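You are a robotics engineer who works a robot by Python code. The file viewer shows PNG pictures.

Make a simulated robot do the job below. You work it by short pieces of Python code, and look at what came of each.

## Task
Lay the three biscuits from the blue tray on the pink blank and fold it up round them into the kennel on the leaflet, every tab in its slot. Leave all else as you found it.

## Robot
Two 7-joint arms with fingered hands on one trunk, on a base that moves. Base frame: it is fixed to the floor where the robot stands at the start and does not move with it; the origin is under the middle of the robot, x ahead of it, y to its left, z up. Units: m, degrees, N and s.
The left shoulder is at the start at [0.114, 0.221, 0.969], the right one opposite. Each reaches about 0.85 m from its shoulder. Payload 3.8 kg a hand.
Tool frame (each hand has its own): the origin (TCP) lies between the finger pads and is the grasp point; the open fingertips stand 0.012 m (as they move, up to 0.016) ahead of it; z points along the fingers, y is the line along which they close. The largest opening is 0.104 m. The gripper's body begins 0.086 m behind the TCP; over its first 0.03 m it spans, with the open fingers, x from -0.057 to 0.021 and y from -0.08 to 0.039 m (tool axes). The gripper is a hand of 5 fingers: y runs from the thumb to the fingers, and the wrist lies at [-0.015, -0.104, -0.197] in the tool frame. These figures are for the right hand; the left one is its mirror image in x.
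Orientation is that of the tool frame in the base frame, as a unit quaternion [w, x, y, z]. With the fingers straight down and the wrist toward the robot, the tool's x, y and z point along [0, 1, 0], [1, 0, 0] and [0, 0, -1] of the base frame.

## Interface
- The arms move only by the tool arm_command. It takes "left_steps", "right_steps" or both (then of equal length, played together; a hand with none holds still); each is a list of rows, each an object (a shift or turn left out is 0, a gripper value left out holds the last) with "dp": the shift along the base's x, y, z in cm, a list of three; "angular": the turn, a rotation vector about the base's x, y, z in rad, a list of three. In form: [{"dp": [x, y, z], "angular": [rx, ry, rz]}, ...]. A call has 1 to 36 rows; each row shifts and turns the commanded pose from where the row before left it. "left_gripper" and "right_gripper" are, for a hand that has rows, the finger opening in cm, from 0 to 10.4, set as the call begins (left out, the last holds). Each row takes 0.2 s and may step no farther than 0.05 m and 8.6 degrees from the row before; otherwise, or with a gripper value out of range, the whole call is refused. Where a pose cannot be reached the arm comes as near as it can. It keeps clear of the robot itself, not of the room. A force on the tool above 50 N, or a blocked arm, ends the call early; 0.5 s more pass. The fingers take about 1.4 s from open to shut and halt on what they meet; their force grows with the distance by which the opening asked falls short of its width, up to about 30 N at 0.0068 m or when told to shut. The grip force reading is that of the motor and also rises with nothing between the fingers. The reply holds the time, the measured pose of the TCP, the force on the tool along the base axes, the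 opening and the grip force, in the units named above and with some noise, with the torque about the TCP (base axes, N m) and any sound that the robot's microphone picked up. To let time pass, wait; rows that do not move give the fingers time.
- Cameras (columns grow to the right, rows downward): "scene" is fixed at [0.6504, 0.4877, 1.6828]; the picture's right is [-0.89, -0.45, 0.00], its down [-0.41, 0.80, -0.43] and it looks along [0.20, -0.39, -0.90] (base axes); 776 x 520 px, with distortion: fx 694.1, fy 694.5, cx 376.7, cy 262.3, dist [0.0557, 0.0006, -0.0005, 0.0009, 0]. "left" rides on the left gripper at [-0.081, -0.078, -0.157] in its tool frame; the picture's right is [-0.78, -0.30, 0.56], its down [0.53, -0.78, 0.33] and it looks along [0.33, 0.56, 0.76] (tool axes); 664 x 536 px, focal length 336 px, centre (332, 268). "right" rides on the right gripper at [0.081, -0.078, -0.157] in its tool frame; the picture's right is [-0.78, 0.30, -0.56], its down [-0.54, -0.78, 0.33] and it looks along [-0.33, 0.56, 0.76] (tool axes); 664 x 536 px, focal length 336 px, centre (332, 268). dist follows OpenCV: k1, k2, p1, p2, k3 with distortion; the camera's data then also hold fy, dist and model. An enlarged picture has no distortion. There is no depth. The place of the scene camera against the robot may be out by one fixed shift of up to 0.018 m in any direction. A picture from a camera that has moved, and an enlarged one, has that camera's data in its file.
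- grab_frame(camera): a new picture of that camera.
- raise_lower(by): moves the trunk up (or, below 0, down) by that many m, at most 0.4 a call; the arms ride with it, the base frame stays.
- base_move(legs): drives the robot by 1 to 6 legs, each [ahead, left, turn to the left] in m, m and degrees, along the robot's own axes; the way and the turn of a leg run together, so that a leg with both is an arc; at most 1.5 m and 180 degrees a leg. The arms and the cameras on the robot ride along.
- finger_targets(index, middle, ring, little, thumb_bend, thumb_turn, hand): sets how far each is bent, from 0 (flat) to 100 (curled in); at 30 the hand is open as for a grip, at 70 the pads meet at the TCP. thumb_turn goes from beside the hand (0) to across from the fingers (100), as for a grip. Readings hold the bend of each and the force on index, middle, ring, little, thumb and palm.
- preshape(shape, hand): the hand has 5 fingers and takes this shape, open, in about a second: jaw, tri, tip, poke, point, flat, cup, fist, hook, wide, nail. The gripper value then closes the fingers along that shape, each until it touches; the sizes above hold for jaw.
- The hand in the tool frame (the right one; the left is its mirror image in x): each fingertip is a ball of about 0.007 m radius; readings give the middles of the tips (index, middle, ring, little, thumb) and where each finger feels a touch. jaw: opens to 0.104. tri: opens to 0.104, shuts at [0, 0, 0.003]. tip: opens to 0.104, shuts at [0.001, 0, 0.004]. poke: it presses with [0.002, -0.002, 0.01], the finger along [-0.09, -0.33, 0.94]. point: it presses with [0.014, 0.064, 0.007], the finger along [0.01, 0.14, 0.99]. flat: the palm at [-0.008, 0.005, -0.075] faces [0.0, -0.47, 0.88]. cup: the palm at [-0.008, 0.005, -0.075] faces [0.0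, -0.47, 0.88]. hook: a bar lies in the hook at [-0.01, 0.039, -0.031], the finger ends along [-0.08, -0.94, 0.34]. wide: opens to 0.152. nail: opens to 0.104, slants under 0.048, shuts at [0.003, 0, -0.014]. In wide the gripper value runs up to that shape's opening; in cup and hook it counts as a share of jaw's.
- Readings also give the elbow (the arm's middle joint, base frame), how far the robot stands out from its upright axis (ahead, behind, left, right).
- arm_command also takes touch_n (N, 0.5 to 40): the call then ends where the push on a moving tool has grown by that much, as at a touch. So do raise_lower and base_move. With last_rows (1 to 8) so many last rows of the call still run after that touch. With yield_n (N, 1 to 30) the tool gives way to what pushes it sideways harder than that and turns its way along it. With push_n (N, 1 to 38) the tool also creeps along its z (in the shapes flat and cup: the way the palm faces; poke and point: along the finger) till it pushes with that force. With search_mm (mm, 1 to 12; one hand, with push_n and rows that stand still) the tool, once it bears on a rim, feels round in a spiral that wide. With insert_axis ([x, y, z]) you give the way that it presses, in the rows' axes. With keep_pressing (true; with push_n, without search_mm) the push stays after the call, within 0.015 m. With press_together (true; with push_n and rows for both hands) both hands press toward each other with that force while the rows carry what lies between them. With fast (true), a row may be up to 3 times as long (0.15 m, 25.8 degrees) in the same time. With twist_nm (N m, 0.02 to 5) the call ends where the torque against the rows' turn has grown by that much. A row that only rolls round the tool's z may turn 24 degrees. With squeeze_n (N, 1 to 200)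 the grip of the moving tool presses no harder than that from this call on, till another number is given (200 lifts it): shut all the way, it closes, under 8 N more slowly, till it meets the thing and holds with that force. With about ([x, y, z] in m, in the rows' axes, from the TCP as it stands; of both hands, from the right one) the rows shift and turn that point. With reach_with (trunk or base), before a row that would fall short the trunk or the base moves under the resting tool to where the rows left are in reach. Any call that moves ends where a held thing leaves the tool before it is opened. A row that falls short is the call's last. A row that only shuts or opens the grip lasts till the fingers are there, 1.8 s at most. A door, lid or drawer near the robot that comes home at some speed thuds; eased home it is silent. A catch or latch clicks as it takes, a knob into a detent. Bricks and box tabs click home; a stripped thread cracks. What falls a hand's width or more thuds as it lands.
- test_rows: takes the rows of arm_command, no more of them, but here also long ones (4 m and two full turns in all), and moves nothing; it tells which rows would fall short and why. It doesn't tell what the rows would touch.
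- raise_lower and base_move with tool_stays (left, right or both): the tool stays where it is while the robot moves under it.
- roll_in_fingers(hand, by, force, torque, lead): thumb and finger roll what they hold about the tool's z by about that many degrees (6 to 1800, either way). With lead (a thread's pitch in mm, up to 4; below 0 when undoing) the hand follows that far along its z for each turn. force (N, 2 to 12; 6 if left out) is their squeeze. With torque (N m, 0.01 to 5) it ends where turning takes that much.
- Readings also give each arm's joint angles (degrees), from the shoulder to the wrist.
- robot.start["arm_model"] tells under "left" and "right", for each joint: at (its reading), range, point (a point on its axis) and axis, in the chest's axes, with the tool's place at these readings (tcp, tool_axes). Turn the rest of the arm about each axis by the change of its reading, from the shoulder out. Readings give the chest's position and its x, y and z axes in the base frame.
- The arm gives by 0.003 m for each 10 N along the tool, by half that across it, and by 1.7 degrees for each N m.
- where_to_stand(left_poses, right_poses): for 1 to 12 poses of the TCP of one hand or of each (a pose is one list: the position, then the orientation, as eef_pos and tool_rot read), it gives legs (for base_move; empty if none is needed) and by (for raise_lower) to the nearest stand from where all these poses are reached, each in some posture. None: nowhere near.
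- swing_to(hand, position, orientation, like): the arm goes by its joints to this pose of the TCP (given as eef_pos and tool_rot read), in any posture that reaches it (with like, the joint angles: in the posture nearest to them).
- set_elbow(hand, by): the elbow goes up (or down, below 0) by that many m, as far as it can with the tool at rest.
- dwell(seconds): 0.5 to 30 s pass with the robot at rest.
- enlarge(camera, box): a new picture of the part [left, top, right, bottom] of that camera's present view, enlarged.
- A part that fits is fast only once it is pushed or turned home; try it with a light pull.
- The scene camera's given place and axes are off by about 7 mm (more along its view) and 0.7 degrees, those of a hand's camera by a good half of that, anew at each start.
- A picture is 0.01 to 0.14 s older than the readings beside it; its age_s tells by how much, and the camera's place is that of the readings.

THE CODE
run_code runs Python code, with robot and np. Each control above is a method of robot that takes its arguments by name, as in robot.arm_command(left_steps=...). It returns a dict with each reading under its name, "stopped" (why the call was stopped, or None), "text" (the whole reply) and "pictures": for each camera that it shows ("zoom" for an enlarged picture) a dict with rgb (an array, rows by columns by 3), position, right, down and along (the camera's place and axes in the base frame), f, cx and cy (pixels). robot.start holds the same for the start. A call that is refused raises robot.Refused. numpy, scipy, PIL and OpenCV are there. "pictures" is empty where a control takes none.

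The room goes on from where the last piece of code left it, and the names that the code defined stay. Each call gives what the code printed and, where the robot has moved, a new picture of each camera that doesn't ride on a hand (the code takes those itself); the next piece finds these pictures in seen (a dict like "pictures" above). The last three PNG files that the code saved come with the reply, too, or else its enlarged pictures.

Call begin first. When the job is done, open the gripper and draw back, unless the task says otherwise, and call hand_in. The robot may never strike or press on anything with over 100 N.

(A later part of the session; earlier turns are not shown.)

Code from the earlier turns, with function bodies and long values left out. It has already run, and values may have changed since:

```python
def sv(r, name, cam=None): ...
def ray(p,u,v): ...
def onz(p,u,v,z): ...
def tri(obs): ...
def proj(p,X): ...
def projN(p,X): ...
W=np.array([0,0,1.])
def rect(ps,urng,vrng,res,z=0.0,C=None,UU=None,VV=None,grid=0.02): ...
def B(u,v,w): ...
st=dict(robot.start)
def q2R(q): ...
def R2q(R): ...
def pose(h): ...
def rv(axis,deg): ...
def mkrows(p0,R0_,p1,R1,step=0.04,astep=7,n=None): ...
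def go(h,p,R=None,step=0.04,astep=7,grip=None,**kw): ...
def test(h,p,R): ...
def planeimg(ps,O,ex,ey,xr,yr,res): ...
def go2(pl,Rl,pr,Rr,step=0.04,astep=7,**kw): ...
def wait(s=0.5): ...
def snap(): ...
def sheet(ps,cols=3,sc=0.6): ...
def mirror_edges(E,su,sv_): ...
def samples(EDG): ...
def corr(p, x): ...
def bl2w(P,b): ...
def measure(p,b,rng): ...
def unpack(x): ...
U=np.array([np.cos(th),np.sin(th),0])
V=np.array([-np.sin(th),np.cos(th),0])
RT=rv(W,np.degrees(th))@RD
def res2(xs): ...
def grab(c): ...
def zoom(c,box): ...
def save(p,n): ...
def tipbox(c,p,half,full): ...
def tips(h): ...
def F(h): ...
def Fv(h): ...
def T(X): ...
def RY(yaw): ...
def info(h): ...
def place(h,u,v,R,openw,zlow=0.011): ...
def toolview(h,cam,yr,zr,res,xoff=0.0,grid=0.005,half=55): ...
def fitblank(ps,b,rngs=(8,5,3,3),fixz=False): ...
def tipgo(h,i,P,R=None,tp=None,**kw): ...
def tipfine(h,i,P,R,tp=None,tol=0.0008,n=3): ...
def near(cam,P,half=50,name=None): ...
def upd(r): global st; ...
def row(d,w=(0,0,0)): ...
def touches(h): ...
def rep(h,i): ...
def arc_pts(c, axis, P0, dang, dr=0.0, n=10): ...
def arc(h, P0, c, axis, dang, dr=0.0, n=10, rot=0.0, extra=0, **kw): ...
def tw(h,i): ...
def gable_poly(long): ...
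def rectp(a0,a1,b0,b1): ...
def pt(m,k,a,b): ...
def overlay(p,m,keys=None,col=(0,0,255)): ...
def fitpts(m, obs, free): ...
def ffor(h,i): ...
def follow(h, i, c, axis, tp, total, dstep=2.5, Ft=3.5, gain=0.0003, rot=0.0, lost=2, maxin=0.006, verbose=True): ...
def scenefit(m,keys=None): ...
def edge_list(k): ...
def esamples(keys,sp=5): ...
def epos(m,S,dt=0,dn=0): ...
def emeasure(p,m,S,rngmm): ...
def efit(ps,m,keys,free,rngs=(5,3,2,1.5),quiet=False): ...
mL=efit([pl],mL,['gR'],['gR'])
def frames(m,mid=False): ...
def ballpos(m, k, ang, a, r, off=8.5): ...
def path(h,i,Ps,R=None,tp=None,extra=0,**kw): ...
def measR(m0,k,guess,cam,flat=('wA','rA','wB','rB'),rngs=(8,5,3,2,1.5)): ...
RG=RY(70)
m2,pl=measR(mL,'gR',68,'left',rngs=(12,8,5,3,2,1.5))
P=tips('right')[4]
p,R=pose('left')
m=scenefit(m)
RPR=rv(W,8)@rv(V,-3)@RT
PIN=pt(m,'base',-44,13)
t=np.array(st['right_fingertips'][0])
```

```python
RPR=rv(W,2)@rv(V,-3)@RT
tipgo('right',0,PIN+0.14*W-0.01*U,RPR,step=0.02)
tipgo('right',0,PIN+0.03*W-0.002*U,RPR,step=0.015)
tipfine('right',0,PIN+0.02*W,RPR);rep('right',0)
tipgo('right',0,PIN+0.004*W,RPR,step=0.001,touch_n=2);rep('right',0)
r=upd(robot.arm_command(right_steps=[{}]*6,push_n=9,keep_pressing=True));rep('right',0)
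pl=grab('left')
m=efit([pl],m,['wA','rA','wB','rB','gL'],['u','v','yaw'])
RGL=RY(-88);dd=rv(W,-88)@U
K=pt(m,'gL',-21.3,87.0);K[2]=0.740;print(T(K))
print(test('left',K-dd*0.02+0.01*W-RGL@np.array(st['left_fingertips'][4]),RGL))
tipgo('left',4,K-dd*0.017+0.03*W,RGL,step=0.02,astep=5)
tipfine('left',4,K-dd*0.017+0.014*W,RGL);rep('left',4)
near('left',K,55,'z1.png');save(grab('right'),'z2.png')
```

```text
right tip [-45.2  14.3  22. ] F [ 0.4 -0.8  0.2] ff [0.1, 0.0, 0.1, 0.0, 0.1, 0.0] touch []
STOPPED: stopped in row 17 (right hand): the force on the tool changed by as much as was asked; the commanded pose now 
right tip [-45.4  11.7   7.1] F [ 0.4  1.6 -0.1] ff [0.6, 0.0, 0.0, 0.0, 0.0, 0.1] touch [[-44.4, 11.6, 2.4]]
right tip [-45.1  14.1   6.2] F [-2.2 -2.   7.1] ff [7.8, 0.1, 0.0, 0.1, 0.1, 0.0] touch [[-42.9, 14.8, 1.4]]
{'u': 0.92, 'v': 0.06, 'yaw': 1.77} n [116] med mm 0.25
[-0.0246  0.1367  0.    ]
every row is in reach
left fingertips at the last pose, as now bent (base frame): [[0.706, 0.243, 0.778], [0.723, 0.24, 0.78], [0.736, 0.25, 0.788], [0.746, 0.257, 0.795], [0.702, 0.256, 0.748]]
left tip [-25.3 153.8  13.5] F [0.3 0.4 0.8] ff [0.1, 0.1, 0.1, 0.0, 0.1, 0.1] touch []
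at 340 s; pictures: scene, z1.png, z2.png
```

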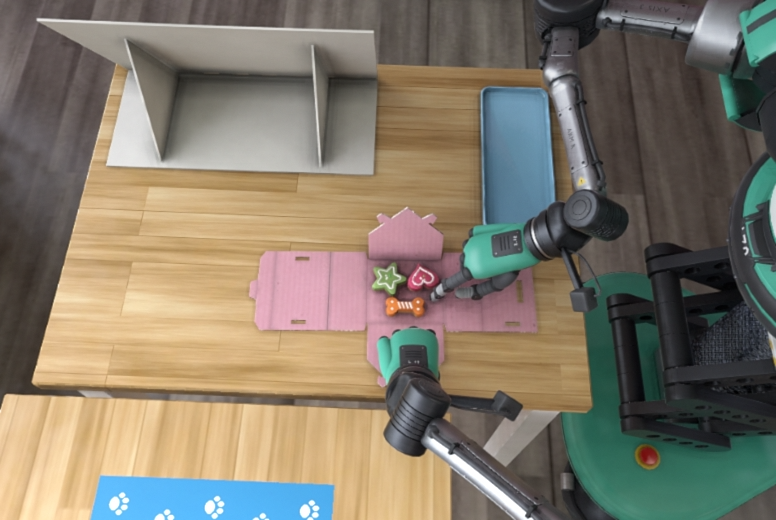

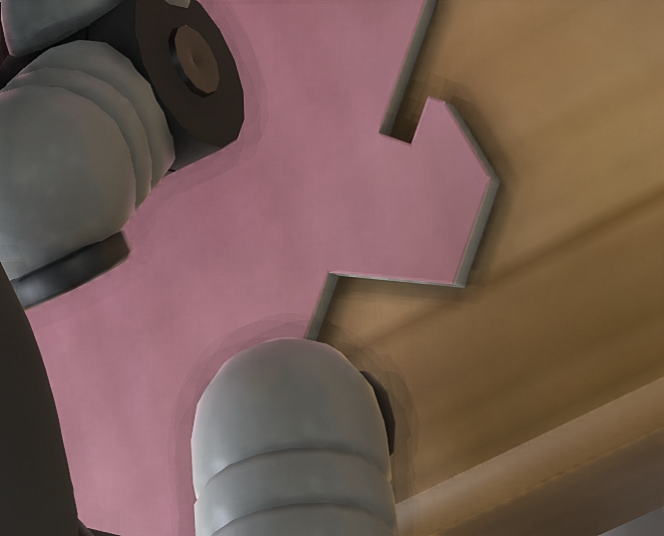

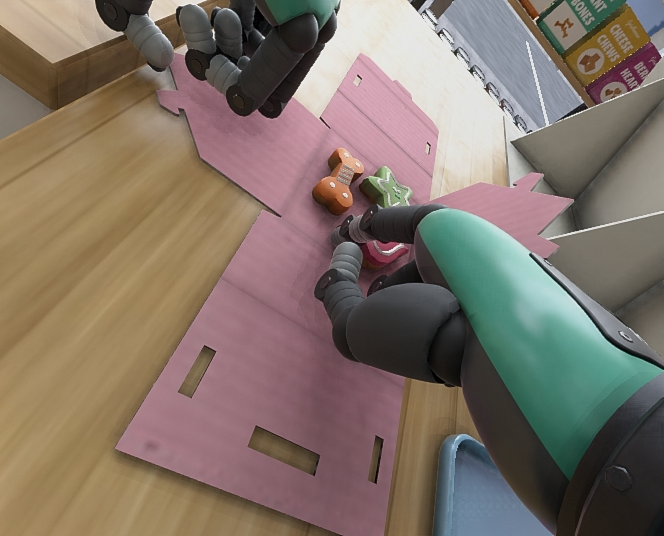

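```python
tipgo('left',4,K-dd*0.016-0.0015*U+0.002*W,RGL,step=0.0007,touch_n=1.5);rep('left',4)
r=upd(robot.arm_command(left_steps=[{}]*3,push_n=1.5));rep('left',4)
t=T(tips('left')[4]);du=T(K)[0]-0.001-t[0]
r=upd(robot.arm_command(left_steps=[row(dd*0.001+U*du/4)]*4+[{}]*2,push_n=1.5));rep('left',4)
for k in range(10):
    r=upd(robot.arm_command(left_steps=[row(dd*0.0005)]*2+[{}]*2,push_n=1.5));rep('left',4)
    if ffor('left',4)>3.3: break
for k in range(4):
    if ffor('left',4)>4.2: break
    r=upd(robot.arm_command(left_steps=[row(dd*0.0004)]*2+[{}]*2));rep('left',4)
near('left',K,55,'z1.png');near('right',K,45,'z2.png');
```

```text
STOPPED: stopped in row 11 (left hand): the force on the tool changed by as much as was asked; the commanded pose now l
left tip [-26.  152.4   7.7] F [ 0.6 -0.6  0.5] ff [0.0, 0.1, 0.0, 0.1, 0.0, 0.0] touch []
left tip [-25.8 152.3   7.5] F [0.1 1.6 1.9] ff [0.0, 0.0, 0.0, 0.0, 2.3, 0.0] touch [[-22.7, 151.7, 1.3]]
left tip [-25.8 148.9   8. ] F [0.3 0.1 0. ] ff [0.1, 0.0, 0.0, 0.0, 0.6, 0.0] touch [[-23.2, 144.6, 1.1]]
left tip [-26.1 148.5   8. ] F [0.3 1.4 2.2] ff [0.1, 0.1, 0.0, 0.0, 3.2, 0.0] touch [[-22.9, 145.2, -0.0]]
left tip [-25.2 147.7   7.6] F [-0.4  1.2  3. ] ff [0.1, 0.0, 0.0, 0.0, 3.4, 0.0] touch [[-21.3, 143.0, -0.8]]
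left tip [-25.3 147.7   7.6] F [0.4 1.1 2.2] ff [0.0, 0.0, 0.0, 0.0, 3.4, 0.0] touch [[-22.5, 144.6, -1.0]]
left tip [-25.3 147.3   7.6] F [-0.1  3.7  3.6] ff [0.1, 0.0, 0.0, 0.0, 4.6, 0.1] touch [[-22.1, 142.8, -0.9]]
at 349 s; pictures: scene, z1.png, z2.png
```

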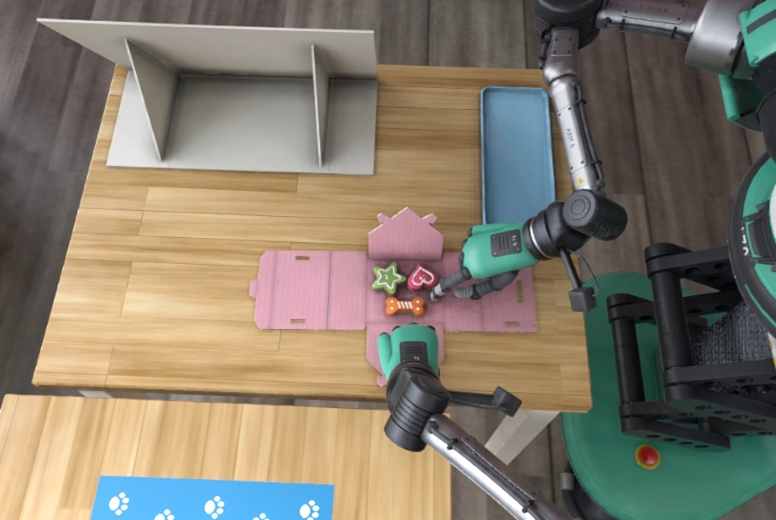

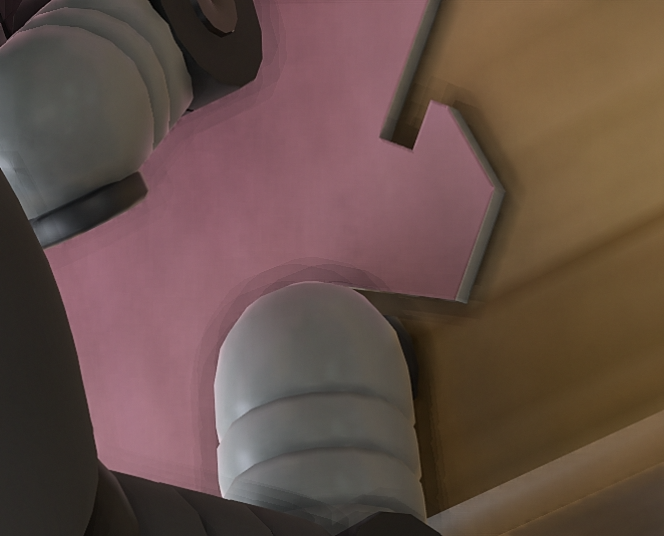

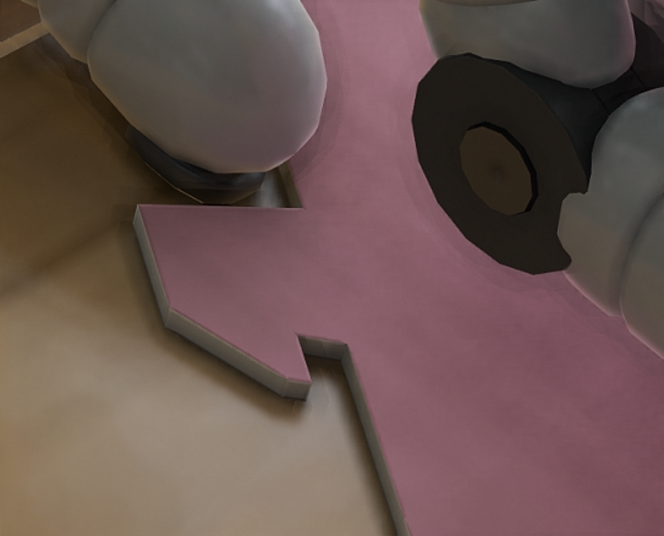

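```python
HL=pt(m,'gL',-20,0);HL[2]=0.741;AXL=(rv(W,m['yaw'])@U)
TPL=np.array(st['left_fingertips'][4])+[0,0.005,0.007]
r=upd(robot.arm_command(left_steps=[row(dd*0.0003)]*2+[{}]*1));rep('left',4)
ok=follow('left',4,HL,AXL,TPL,16,dstep=2,Ft=4.2)
if ok: ok=follow('left',4,HL,AXL,TPL,45,dstep=3,Ft=3.2,rot=0.4,maxin=0.008)
save(grab('right'),'z1.png');rep('right',0)
```

```text
left tip [-24.8 146.2   7.7] F [-0.6  4.3  2.1] ff [0.1, 0.1, 0.1, 0.0, 5.5, 0.1] touch [[-21.0, 141.2, -0.6]]
ang 1.4 r 93.1 f 1.4 F [ 0.6  1.  -0.1] tt [-0.8  4.7  6.8]
ang 3.2 r 91.0 f 4.0 F [ 0.1  3.6 -0.9] tt [-1.5  4.8  8.6]
ang 6.4 r 90.0 f 4.1 F [-0.6  3.8  0.8] tt [-1.7  4.9  7.9]
ang 7.6 r 90.8 f 4.2 F [ 0.5  3.9 -0.6] tt [-1.2  5.   8.7]
ang 9.7 r 91.1 f 3.7 F [-0.3  3.6  0.2] tt [-1.4  5.3  8.3]
ang 11.9 r 90.1 f 4.2 F [ 0.7  4.1 -0.8] tt [-0.5  5.   7.7]
ang 13.9 r 91.3 f 4.7 F [ 0.4  4.5 -0.1] tt [-0.4  4.3  8.4]
ang 16.3 r 90.4 f 3.6 F [-1.2  2.2  0.5] tt [0.9 4.7 7.2]
ang 18.4 r 90.9 f 3.5 F [-1.2  2.5  1. ] tt [-0.2  4.2  8. ]
ang 22.0 r 90.4 f 4.8 F [-0.3  3.5  0.4] tt [-0.4  4.6  8.2]
ang 24.8 r 91.9 f 2.0 F [-0.2  1.4  0.3] tt [0.2 5.2 8.3]
ang 27.7 r 91.7 f 2.7 F [ 0.2  2.8 -0.1] tt [0.  5.5 8.6]
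ang 31.6 r 90.9 f 2.4 F [0.  3.1 0.2] tt [-1.7  5.3  7.9]
ang 33.1 r 89.9 f 4.7 F [-0.9  3.2  0.9] tt [-1.1  5.5  8.3]
ang 37.2 r 90.5 f 4.4 F [0.1 3.8 1.5] tt [-1.1  5.3  7.8]
ang 39.4 r 91.8 f 0.1 F [-0.  -0.1 -0.8] tt None
ang 42.2 r 89.1 f 0.0 F [-0.1 -0.  -0.1] tt None
end 2 -0.00015000000000000029
right tip [-43.1  13.1   7.3] F [ 0.3 -2.1  8.3] ff [9.1, 0.1, 0.0, 0.0, 0.1, 0.0] touch [[-40.8, 15.1, 1.1]]
at 366 s; pictures: scene, z1.png
```

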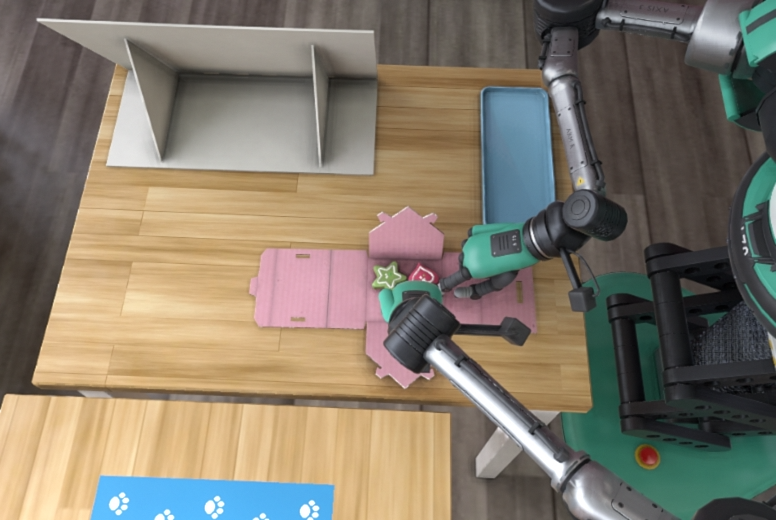

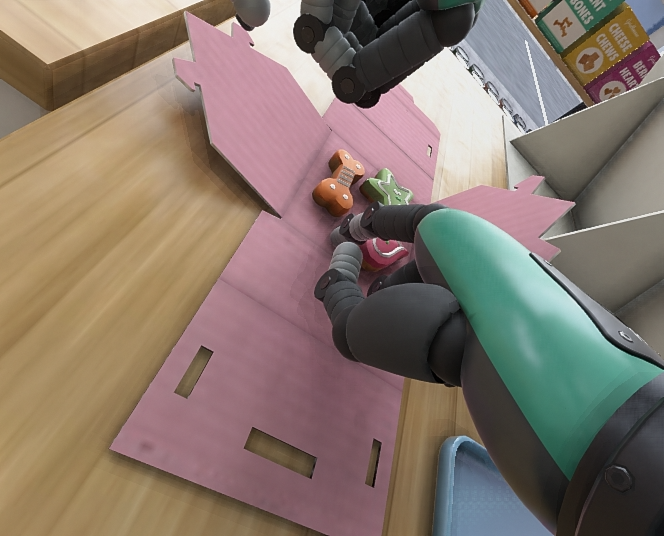

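```python
mR,pr=measR(m,'gL',24,'right',flat=('wA','rA','wB','rB'),rngs=(12,8,5,3,2,1.5))
print({k:round(v,1) for k,v in mR.items()})
mR=efit([pr],dict(mR,gR=65),['gR'],['gR'])
save(overlay(pr,mR),'z1.png')
m=scenefit(m);m['gL']=mR['gL']
```

```text
{'gL': 15.31} n [33] med mm 0.21
{'u': 0.5, 'v': 2.6, 'yaw': 1.3, 'gR': 65.0, 'gL': 15.3, 'wA': 0.0, 'rA': 0.0, 'wB': 0.0, 'rB': 0.0, 'fl': 0.0, 'tb': 0.0, 'z': 4.1, 'hd': 1.0}
no edges
fit [89] med 0.13 uvz [0.8 1.  1.9] yaw 1.06
at 366 s; pictures: z1.png
```

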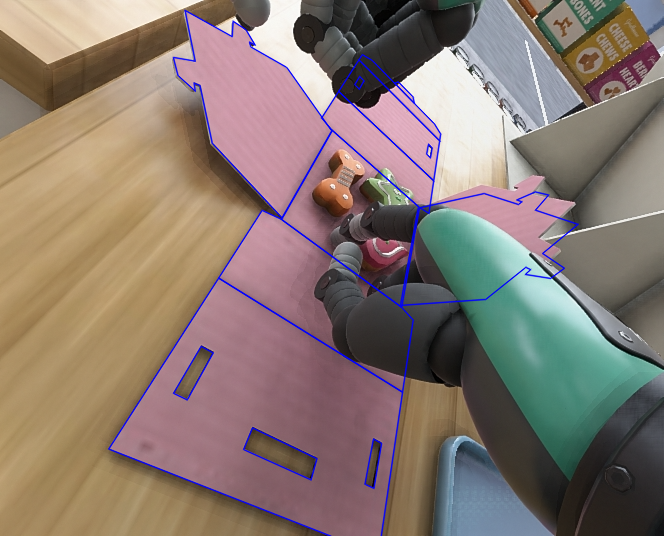

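```python
mR=fitpts(mR,[(pr,'gR',0,108,574,202)],['gR'])
mR=efit([pr],mR,['gR'],['gR'])
z=zoom('scene',[330,180,480,340]);ms=efit([z],dict(m,gR=mR['gR']),['gR'],['gR'])
save(overlay(pr,mR),'z1.png');save(overlay(z,ms),'z2.png');m['gR']=ms['gR']
```

```text
{'gR': 74.46} res mm [-0.3  0.1]
{'gR': 74.37} n [19] med mm 0.17
{'gR': 74.48} n [34] med mm 0.15
at 366 s; pictures: z1.png, z2.png
```

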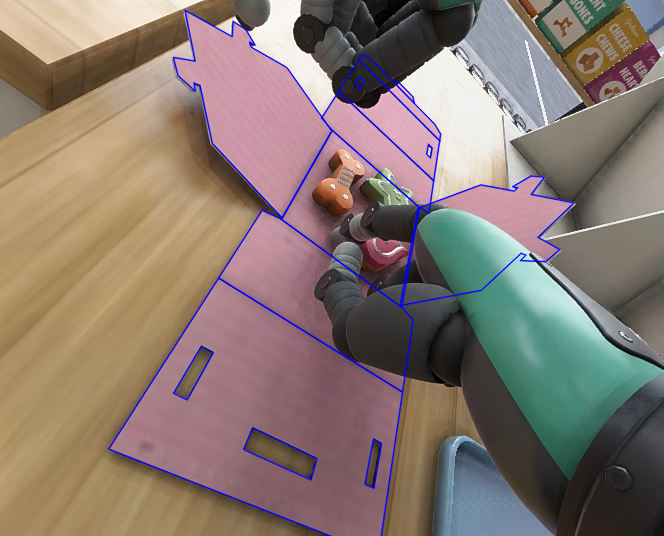

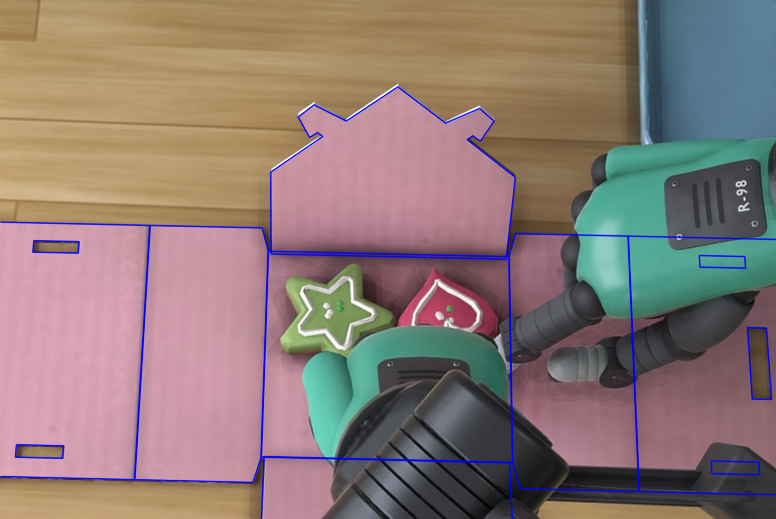

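```python
RGL2=rv(U,-15)@RY(-88)     # fingers raised
print((RGL2@np.array([0,1,0]))[2])
P=tips('left')[4]
tipgo('left',4,B(-0.003,0.185,0.085),RGL2,step=0.015,astep=5)
upd(robot.finger_targets(hand='left',index=8,middle=8,ring=8,little=8))
wait(0.6)
print(st['left_fingertips'],st['left_bend']);print(T(tips('left'))*1000)
P=ballpos(m,'gL',12.0,0,96);print(T(P))
tipgo('left',4,P+0.028*V+0.003*W,RGL2,step=0.01)
tipfine('left',4,P+0.028*V+0.001*W,RGL2);rep('left',4);print(T(tips('left'))*1000)
save(grab('right'),'z1.png');save(grab('left'),'z2.png')
```

```text
0.2586613795333008
[[-0.0066, 0.0347, -0.0046], [0.0105, 0.0401, -0.0063], [0.0274, 0.0302, -0.0142], [0.0411, 0.0218, -0.027], [-0.0019, -0.0279, -0.0151]] [52.0, 48.0, 59.0, 67.0, 43.0, 100.0]
[[ -3.6744 123.5343  92.2646]
 [ 13.5896 119.3093  95.1908]
 [ 30.1323 131.4466 100.1963]
 [ 43.5127 143.2847 110.3409]
 [ -1.07   186.8553  86.3684]]
[-0.0019  0.1471  0.0125]
left tip [ -1.6 175.7  12.3] F [0.7 0.5 0.7] ff [0.0, 0.0, 0.0, 0.0, 0.1, 0.0] touch []
[[ -5.3529  63.444   42.2204]
 [ 14.972   56.7286  38.679 ]
 [ 35.3319  64.4545  41.2707]
 [ 54.4142  84.5225  52.8169]
 [ -1.5988 175.7358  12.3295]]
at 374 s; pictures: scene, z1.png, z2.png
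```

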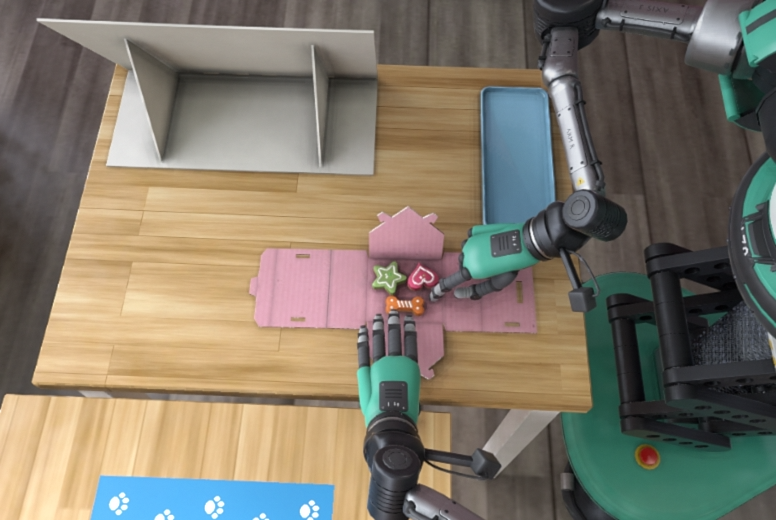

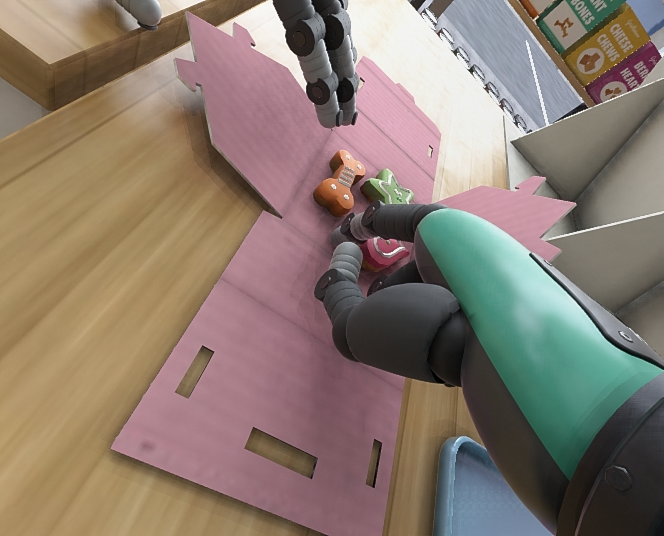

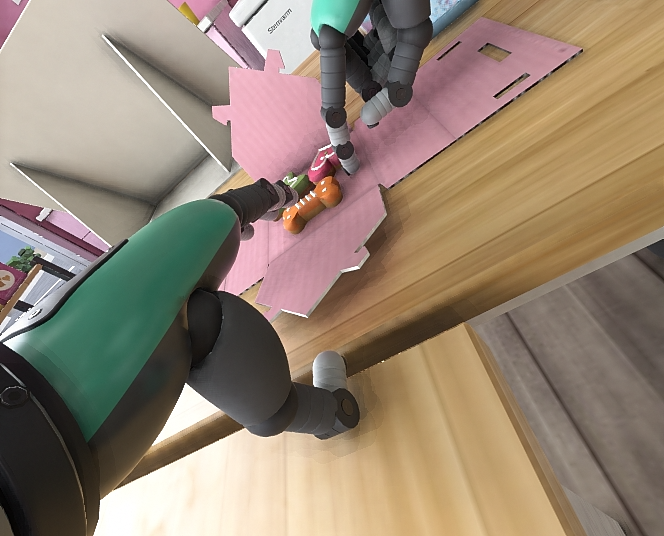

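```python
tipgo('left',4,ballpos(m,'gL',12.0,0,96),RGL2,step=0.004);rep('left',4)
RGL3=rv(U,-22)@RY(-88)
angs=np.linspace(12,60,17)[1:]
path('left',4,[ballpos(m,'gL',a,0,96) for a in angs],[rv(U,-15-7*(k+1)/16)@RY(-88) for k in range(16)],extra=1);rep('left',4)
path('left',4,[ballpos(m,'gL',a,0,96) for a in np.linspace(60,90,11)[1:]],RGL3,extra=2);rep('left',4)
mR,ph=measR(mR,'gL',90,'right',flat=('wA','rA','wB','rB'))
print(T(tips('left'))*1000)
save(overlay(ph,mR,['gL']),'z1.png');save(grab('left'),'z2.png')
```

```text
left tip [ -1.9 146.8  12.4] F [-1.   0.4 -0.6] ff [0.0, 0.1, 0.1, 0.0, 0.0, 0.0] touch []
left tip [ -0.5 107.1  81.4] F [-0.1  0.9 -0.8] ff [0.0, 0.0, 0.0, 0.1, 0.6, 0.1] touch [[-0.8, 100.7, 85.0]]
left tip [-2.7 61.  95.3] F [0.  0.8 0.4] ff [0.0, 0.1, 0.0, 0.0, 0.5, 0.1] touch [[1.6, 52.3, 90.0]]
{'gL': 100.14} n [7] med mm 0.58
[[ -6.4623 -47.8772 139.6638]
 [ 13.8146 -55.0483 136.8063]
 [ 34.2131 -47.1203 138.2118]
 [ 53.4444 -25.8161 146.9561]
 [ -2.7376  61.0403  95.297 ]]
at 382 s; pictures: scene, z1.png, z2.png
```

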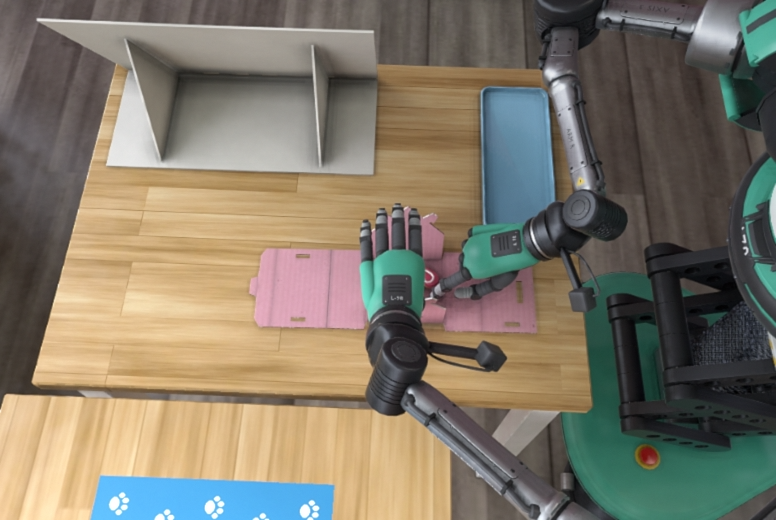

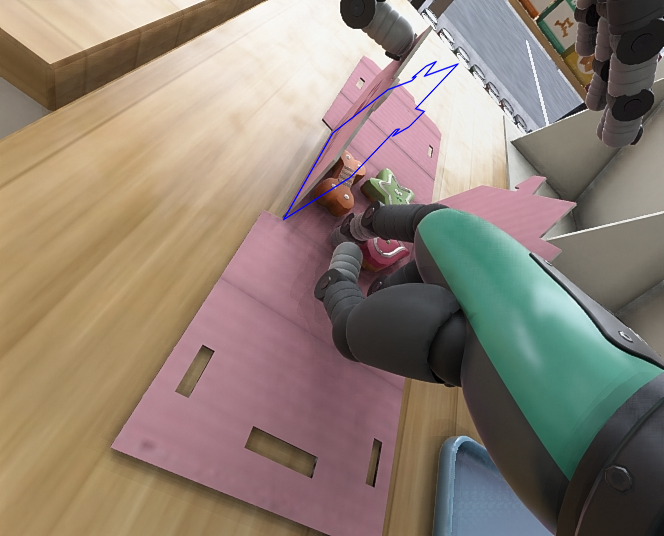

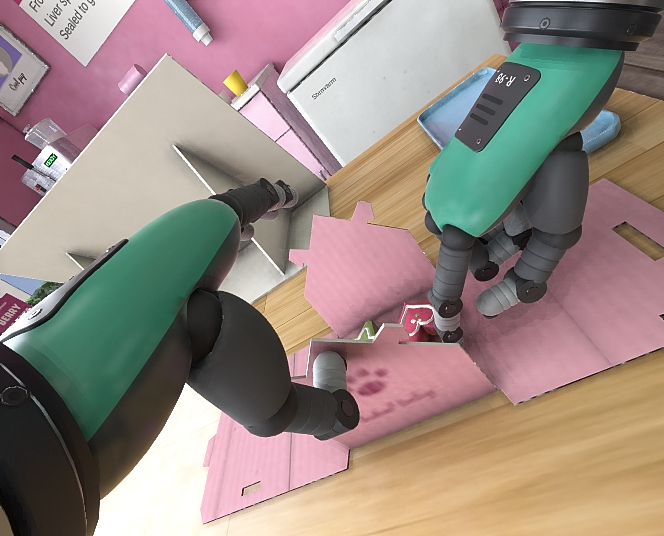

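```python
print(fitpts(dict(mR,gL=90),[(ph,'gL',0,108,432,27)],['gL'])['gL'])
path('left',4,[ballpos(m,'gL',a,0,96) for a in np.linspace(90,112,12)[1:]],RGL3,extra=2);rep('left',4);rep('right',0)
zh=near('right',pt(m,'gL',0,0)+0.07*W-0.02*V,90)
path('left',4,[ballpos(m,'gL',a,0,96) for a in np.linspace(112,76,13)[1:]],RGL3,extra=3);rep('left',4)
zr=near('right',pt(m,'gL',0,0)+0.07*W,90)
mR=dict(mR,gL=90)
sheet([overlay(zh,dict(mR,gL=112),['gL']),overlay(zr,mR,['gL'])],2,1).save('z1.png')
```

```text
{'gL': 89.13} res mm [-0.1  0.1]
89.12852292187345
left tip [ 2.6 22.  93.8] F [0.1 1.1 0.4] ff [0.0, 0.0, 0.0, 0.1, 0.6, 0.0] touch [[5.4, 13.9, 88.4]]
right tip [-43.  13.   7.] F [ 0.3 -1.   8.8] ff [9.2, 0.0, 0.0, 0.0, 0.0, 0.0] touch [[-40.6, 14.8, 1.7]]
left tip [-0.8 83.4 93.9] F [ 0.8  0.4 -0.8] ff [0.0, 0.2, 0.0, 0.1, 0.1, 0.0] touch []
at 388 s; pictures: scene, z1.png
```

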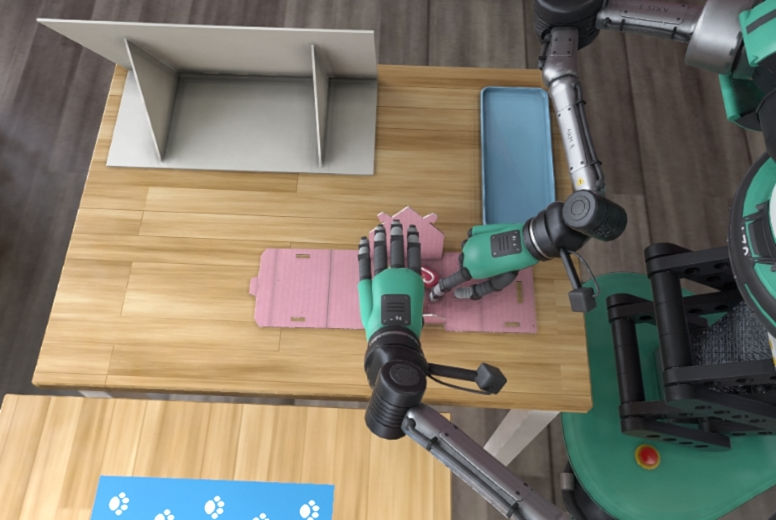

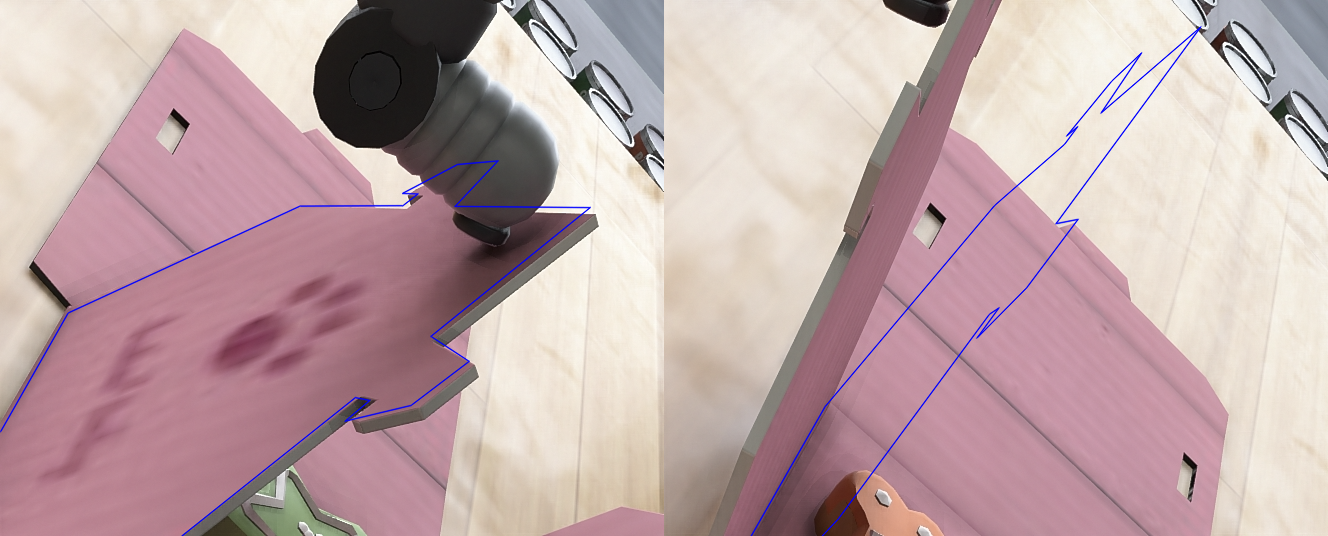

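```python
path('left',4,[ballpos(m,'gL',a,0,96) for a in np.linspace(76,62,6)[1:]],RGL3,extra=3);rep('left',4)
mR,pr=measR(mR,'gL',74,'right',rngs=(6,4,3,2,1.5))
save(overlay(pr,mR,['gL','gR']),'z1.png')
```

```text
left tip [ -1.4 103.5  80.1] F [-0.6  0.1 -0.3] ff [0.0, 0.0, 0.1, 0.1, 0.0, 0.1] touch []
{'gL': 74.12} n [28] med mm 0.07
at 390 s; pictures: scene, z1.png
```

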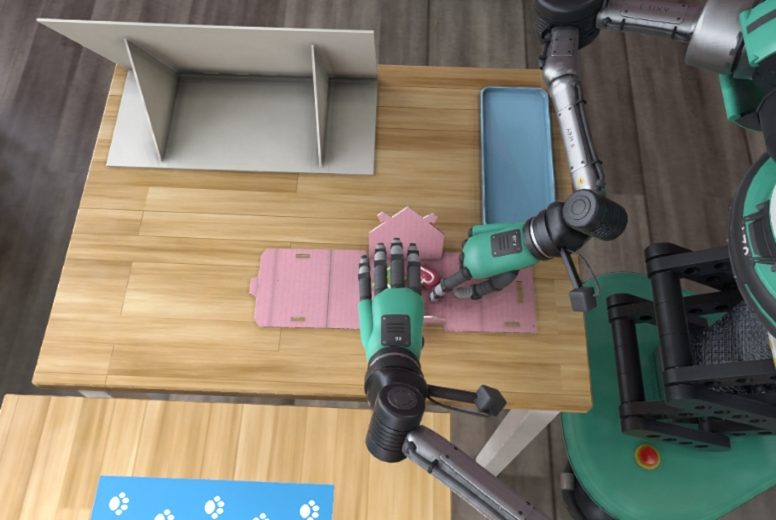

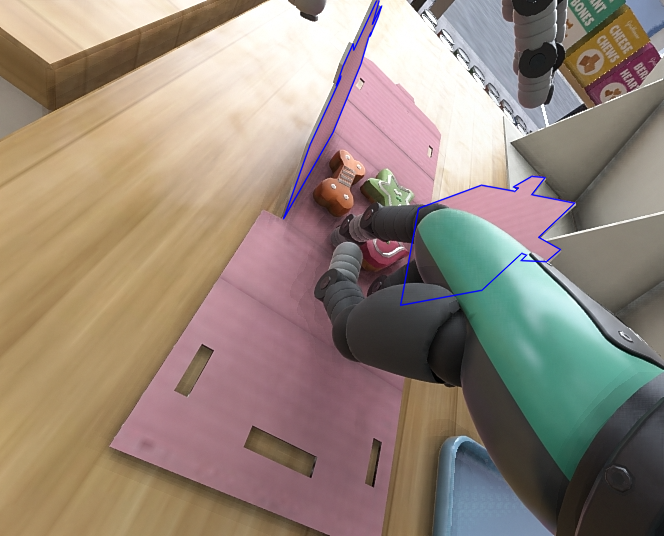

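```python
m['gL']=74.2
P=tips('left')[4]
tipgo('left',4,P+0.012*V+0.07*W,None,step=0.015)
go('left',B(-0.08,0.20,0.17),RY(-45))
S=grab('scene');z=zoom('scene',[480,220,660,420])
I=rect([z],(-0.30,-0.15),(-0.12,0.19),0.0004,z=0.0,grid=0.01);I.save('z1.png')
p,R=pose('right');print(test('right',p-0.10*U,R))
```

```text
go left err mm 5.0 deg 0.4
every row is in reach
right fingertips at the last pose, as now bent (base frame): [[0.658, 0.075, 0.739], [0.605, 0.019, 0.793], [0.609, 0.005, 0.797], [0.614, -0.006, 0.802], [0.627, 0.063, 0.764]]
at 393 s; pictures: scene, z1.png
```

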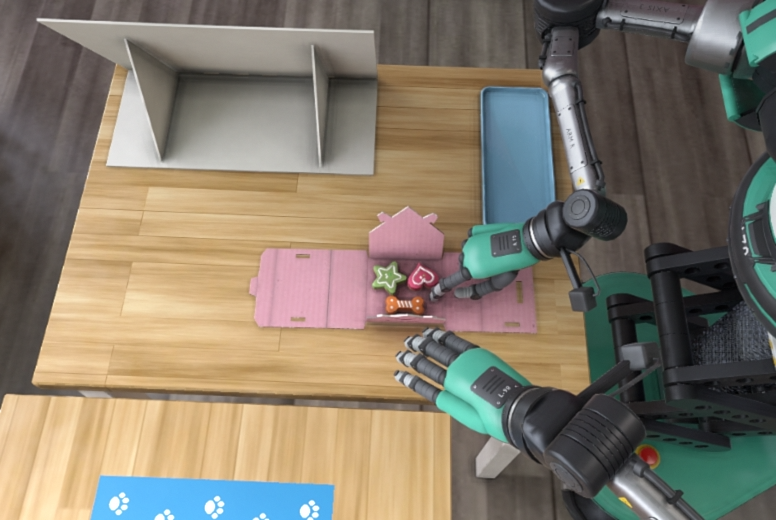

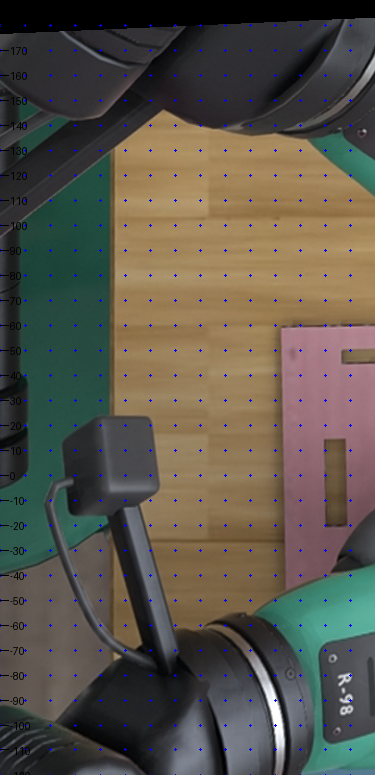

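```python
r=upd(robot.arm_command(right_steps=[{}]*4,push_n=4));rep('right',0)
d=(-0.098*U+0.008*V)
r=upd(robot.arm_command(right_steps=[row(d/32)]*10+[{}]*1,push_n=4));rep('right',0)
z=zoom('scene',[230,170,620,420]);save(z,'z1.png')
```

```text
right tip [-44.6  14.    6.7] F [0.7 0.5 5.6] ff [5.9, 0.1, 0.0, 0.0, 0.1, 0.0] touch [[-43.2, 14.1, 2.0]]
right tip [-73.9  15.1   5.9] F [1.  0.5 5.8] ff [5.8, 0.0, 0.1, 0.1, 0.0, 0.0] touch [[-73.7, 17.0, 0.9]]
at 397 s; pictures: scene, z1.png
```

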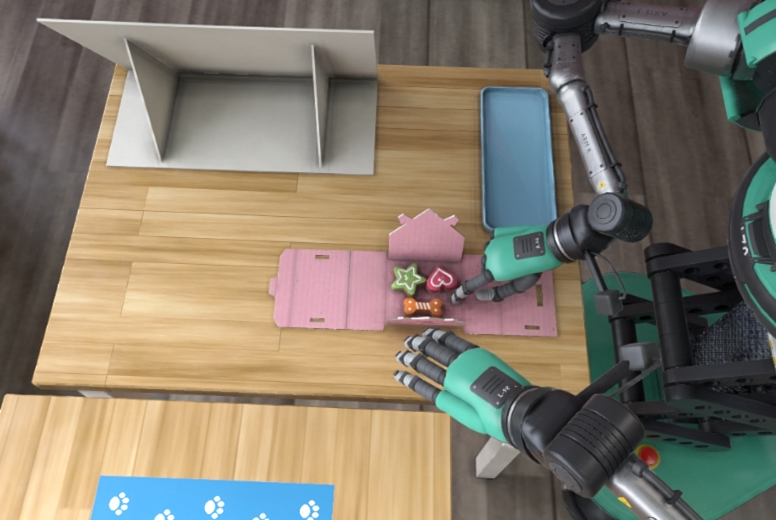

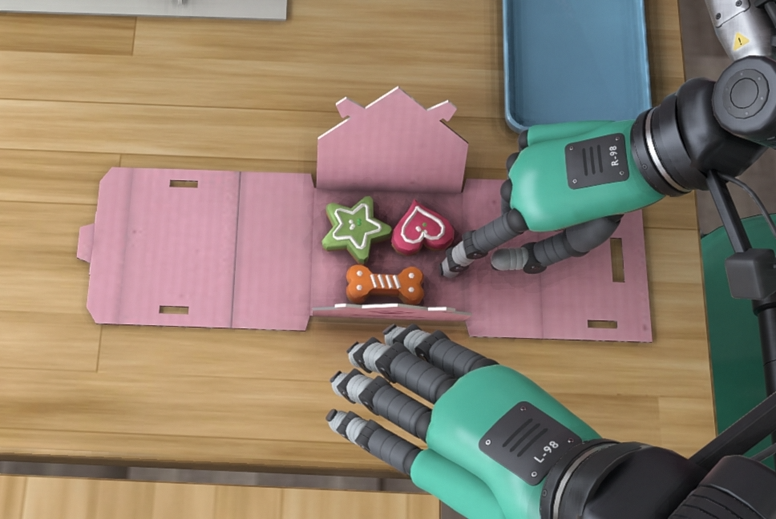

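```python
go('left',B(-0.06,0.24,0.18),RY(-45))
r=upd(robot.arm_command(right_steps=[row(d/32)]*22,push_n=4));rep('right',0)
r=upd(robot.arm_command(right_steps=[{}]*3,push_n=1));rep('right',0)
p,R=pose('right');go('right',p+0.015*W,R,step=0.003);go('right',p+0.06*W-0.02*U,R,step=0.01)
m['u']=-97;m['v']=8;m['yaw']=0
m=efit([zoom('scene',[280,170,640,420])],m,['wA','rA','wB','rB','fl'],['u','v','yaw'],rngs=(12,8,5,3,2))
print(st['robot x, y, heading'])
r=upd(robot.base_move(legs=[[-0.085,0,0]]));print(st['robot x, y, heading'],T(st['chest position']))
info('left');info('right')
```

```text
right tip [-142.6   20.6    5.6] F [2.8 0.5 6.6] ff [5.9, 0.0, 0.0, 0.0, 0.0, 0.0] touch [[-140.9, 22.5, 0.3]]
right tip [-145.4   21.8    7.2] F [0.8 0.1 4.2] ff [4.1, 0.0, 0.0, 0.0, 0.1, 0.0] touch [[-145.1, 21.5, 2.6]]
{'u': -100.75, 'v': 6.34, 'yaw': -1.48} n [115] med mm 0.09
[0.2748, -0.132, 25.6]
[0.1977, -0.1728, 25.8] [-0.5982 -0.0068  0.2671]
left tcp [-147.9  237.9  179.3] F [-0.2 -0.5  0.4] w 0.1012 ff [0.0, 0.1, 0.1, 0.1, 0.0, 0.1] t 408.6
right tcp [-313.3    6.5   64.8] F [ 0.4  0.1 -0.1] w 0.096 ff [0.1, 0.0, 0.0, 0.0, 0.0, 0.0] t 408.6
at 409 s; pictures: scene, 487_zoom.png
```

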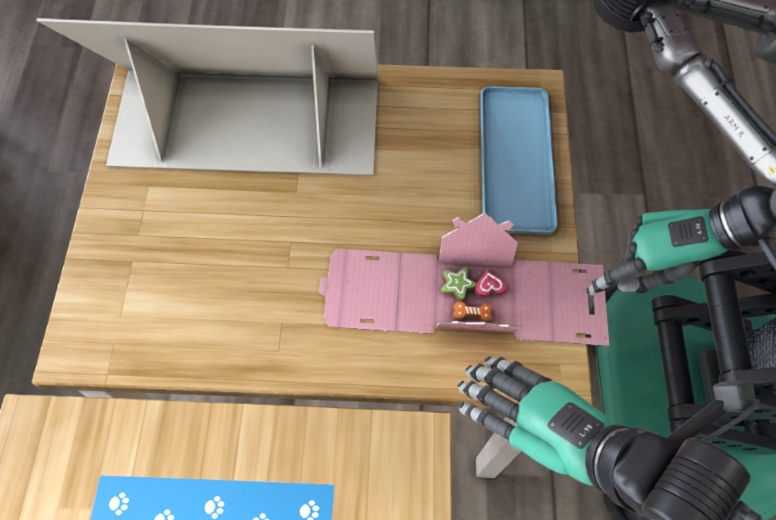

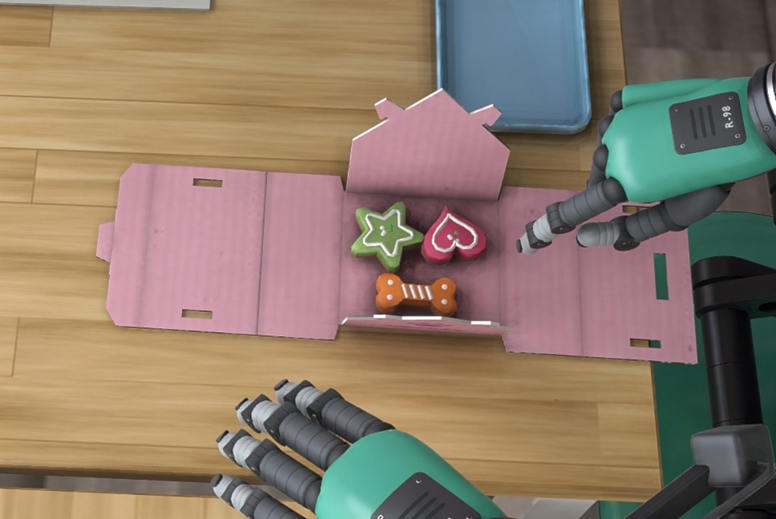

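```python
upd(robot.preshape(shape='jaw',hand='left'))
upd(robot.finger_targets(hand='left',index=95,middle=95,ring=95,little=95));wait(2)
print(st['left_fingertips'],st['left_bend'])
go2(B(-0.06,0.15,0.20),RY(-15),B(-0.27,-0.12,0.15),RY(15))
wait(0.5)
pl=grab('left');pr=grab('right')
mL=efit([pl],m,['wA','rA','wB','rB','fl'],['u','v','yaw'],rngs=(8,5,3,2))
mR=efit([pr],m,['wA','rA','wB','rB','fl'],['u','v','yaw'],rngs=(8,5,3,2))
sheet([overlay(pl,mL),overlay(pr,mR)],2,1).save('z1.png')
toolview('left','right',(-0.16,0.07),(-0.24,0.02),0.0003,0.0,grid=0.01,half=200).save('z2.png')
```

```text
[[-0.0055, -0.0133, -0.048], [0.0097, -0.0107, -0.0488], [0.0235, -0.0148, -0.0538], [0.0322, -0.0186, -0.0471], [0.0, -0.0602, 0.0021]] [94.0, 95.0, 95.0, 89.0, 33.0, 99.0]
  go2 left err mm 101.7 deg 23.8
  go2 right err mm 157.1 deg 13.2
{'u': -100.77, 'v': 5.98, 'yaw': -1.5} n [94] med mm 0.18
{'u': -98.14, 'v': 6.66, 'yaw': -1.51} n [109] med mm 0.22
at 415 s; pictures: scene, z1.png, z2.png
```

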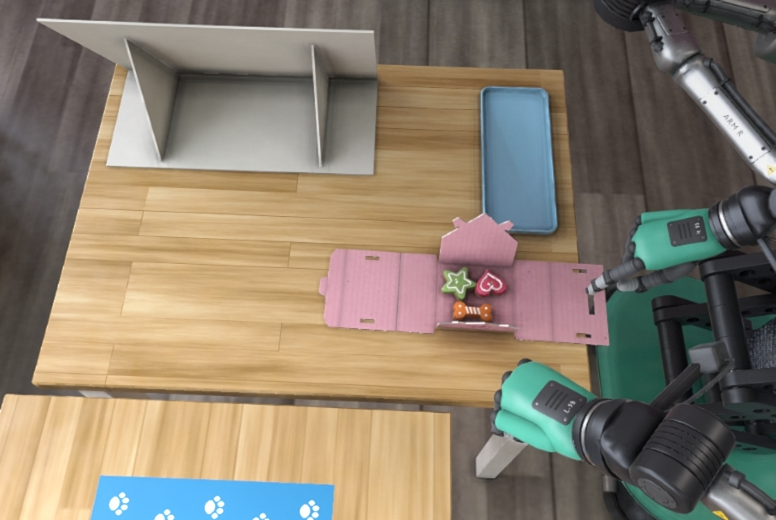

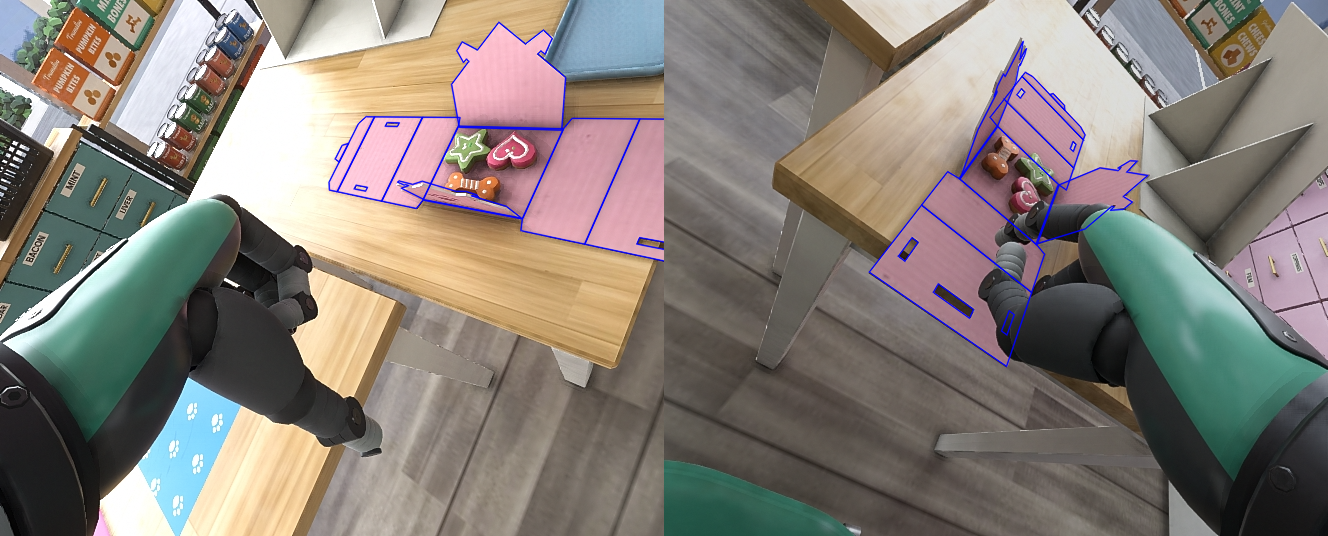

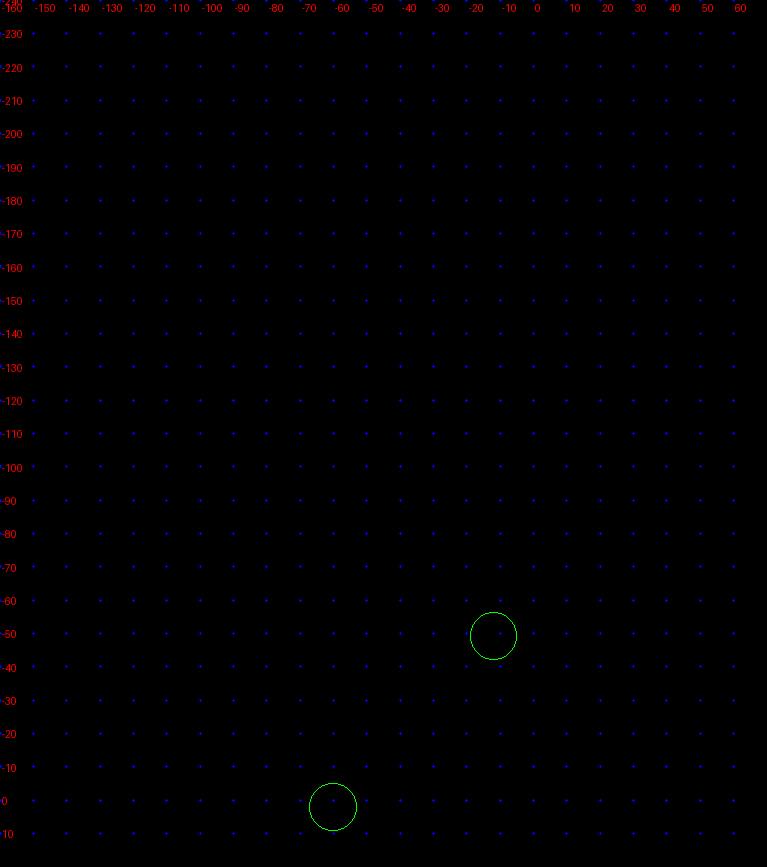

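```python
print(st['right_joint angles'],st['left_joint angles'])
r=upd(robot.base_move(legs=[[-0.01,0,-15]]));print(st['robot x, y, heading'],T(st['chest position']),st['stands out'])
info('left');info('right')
def lastline(r): return r['text'].split('\n')[-1]
def ttest(h,P,R,t):
    s=test(h,P-R@np.array(t),R);return s.split('\n')[0]
TH_L=np.array(st['left_fingertips'][4])
print('pin',ttest('left',pt(m,'base',38,17)+0.007*W,RY(0),TH_L))
print('grip',ttest('left',pt(m,'base',35,0)+0.06*W,RY(-90),[0,0,0]))
for yw in(0,20):
  RTH=rv(W,yw)@rv(V,-20)@RT
  print('thumb low',ttest('right',B(-0.31,-0.01,-0.01),RTH,[0,-0.028,-0.015]))
  print('thumb hi',ttest('right',B(-0.21,-0.01,0.11),RTH,[0,-0.028,-0.015]))
  print('index',ttest('right',B(-0.26,-0.01,0.09),RTH,[0.0145,0.0645,0]))
  print('index',ttest('right',B(-0.19,-0.01,0.115),RTH,[0.0145,0.0645,0]))
```

```text
[117.1, 21.0, -93.6, 143.9, 57.9, -104.0, 117.6] [-15.9, 109.6, 51.1, 114.6, 109.7, -58.5, 0.5]
[0.1866, -0.1753, 10.6] [-0.6077 -0.0239  0.2665] [0.589, 0.364, 0.563, 0.366]
left tcp [-99.8  74.2 184.2] F [ 0.8 -0.6  0. ] w 0.0546 ff [0.1, 0.0, 0.0, 0.0, 0.0, 0.1] t 416.5
right tcp [-329.7  -85.    64.4] F [ 0.3  1.1 -0.9] w 0.096 ff [0.1, 0.0, 0.1, 0.0, 0.0, 0.0] t 416.5
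pin every row is in reach
grip every row is in reach
thumb low every row is in reach
thumb hi every row is in reach
index right hand would fall short: row 2, 3 (row 2: the arm would meet the robot's body; short by 0.005 m and 2.0 degrees; the last pose is in reach with the trunk moved by 0.1 m; with reach_with the robot looks for a place from which the rows are in reach)
index every row is in reach
thumb low every row is in reach
thumb hi every row is in reach
index right hand would fall short: row 1, 2, 3, 4, 5 (row 1: joint 4 at its end (1 is at the shoulder); short by 0.007 m and 7.0 degrees; the last pose is in reach with the trunk moved by 0.1 m; with reach_with the robot looks for a place from which the rows are in reach)
index every row is in reach
at 416 s; pictures: scene
```

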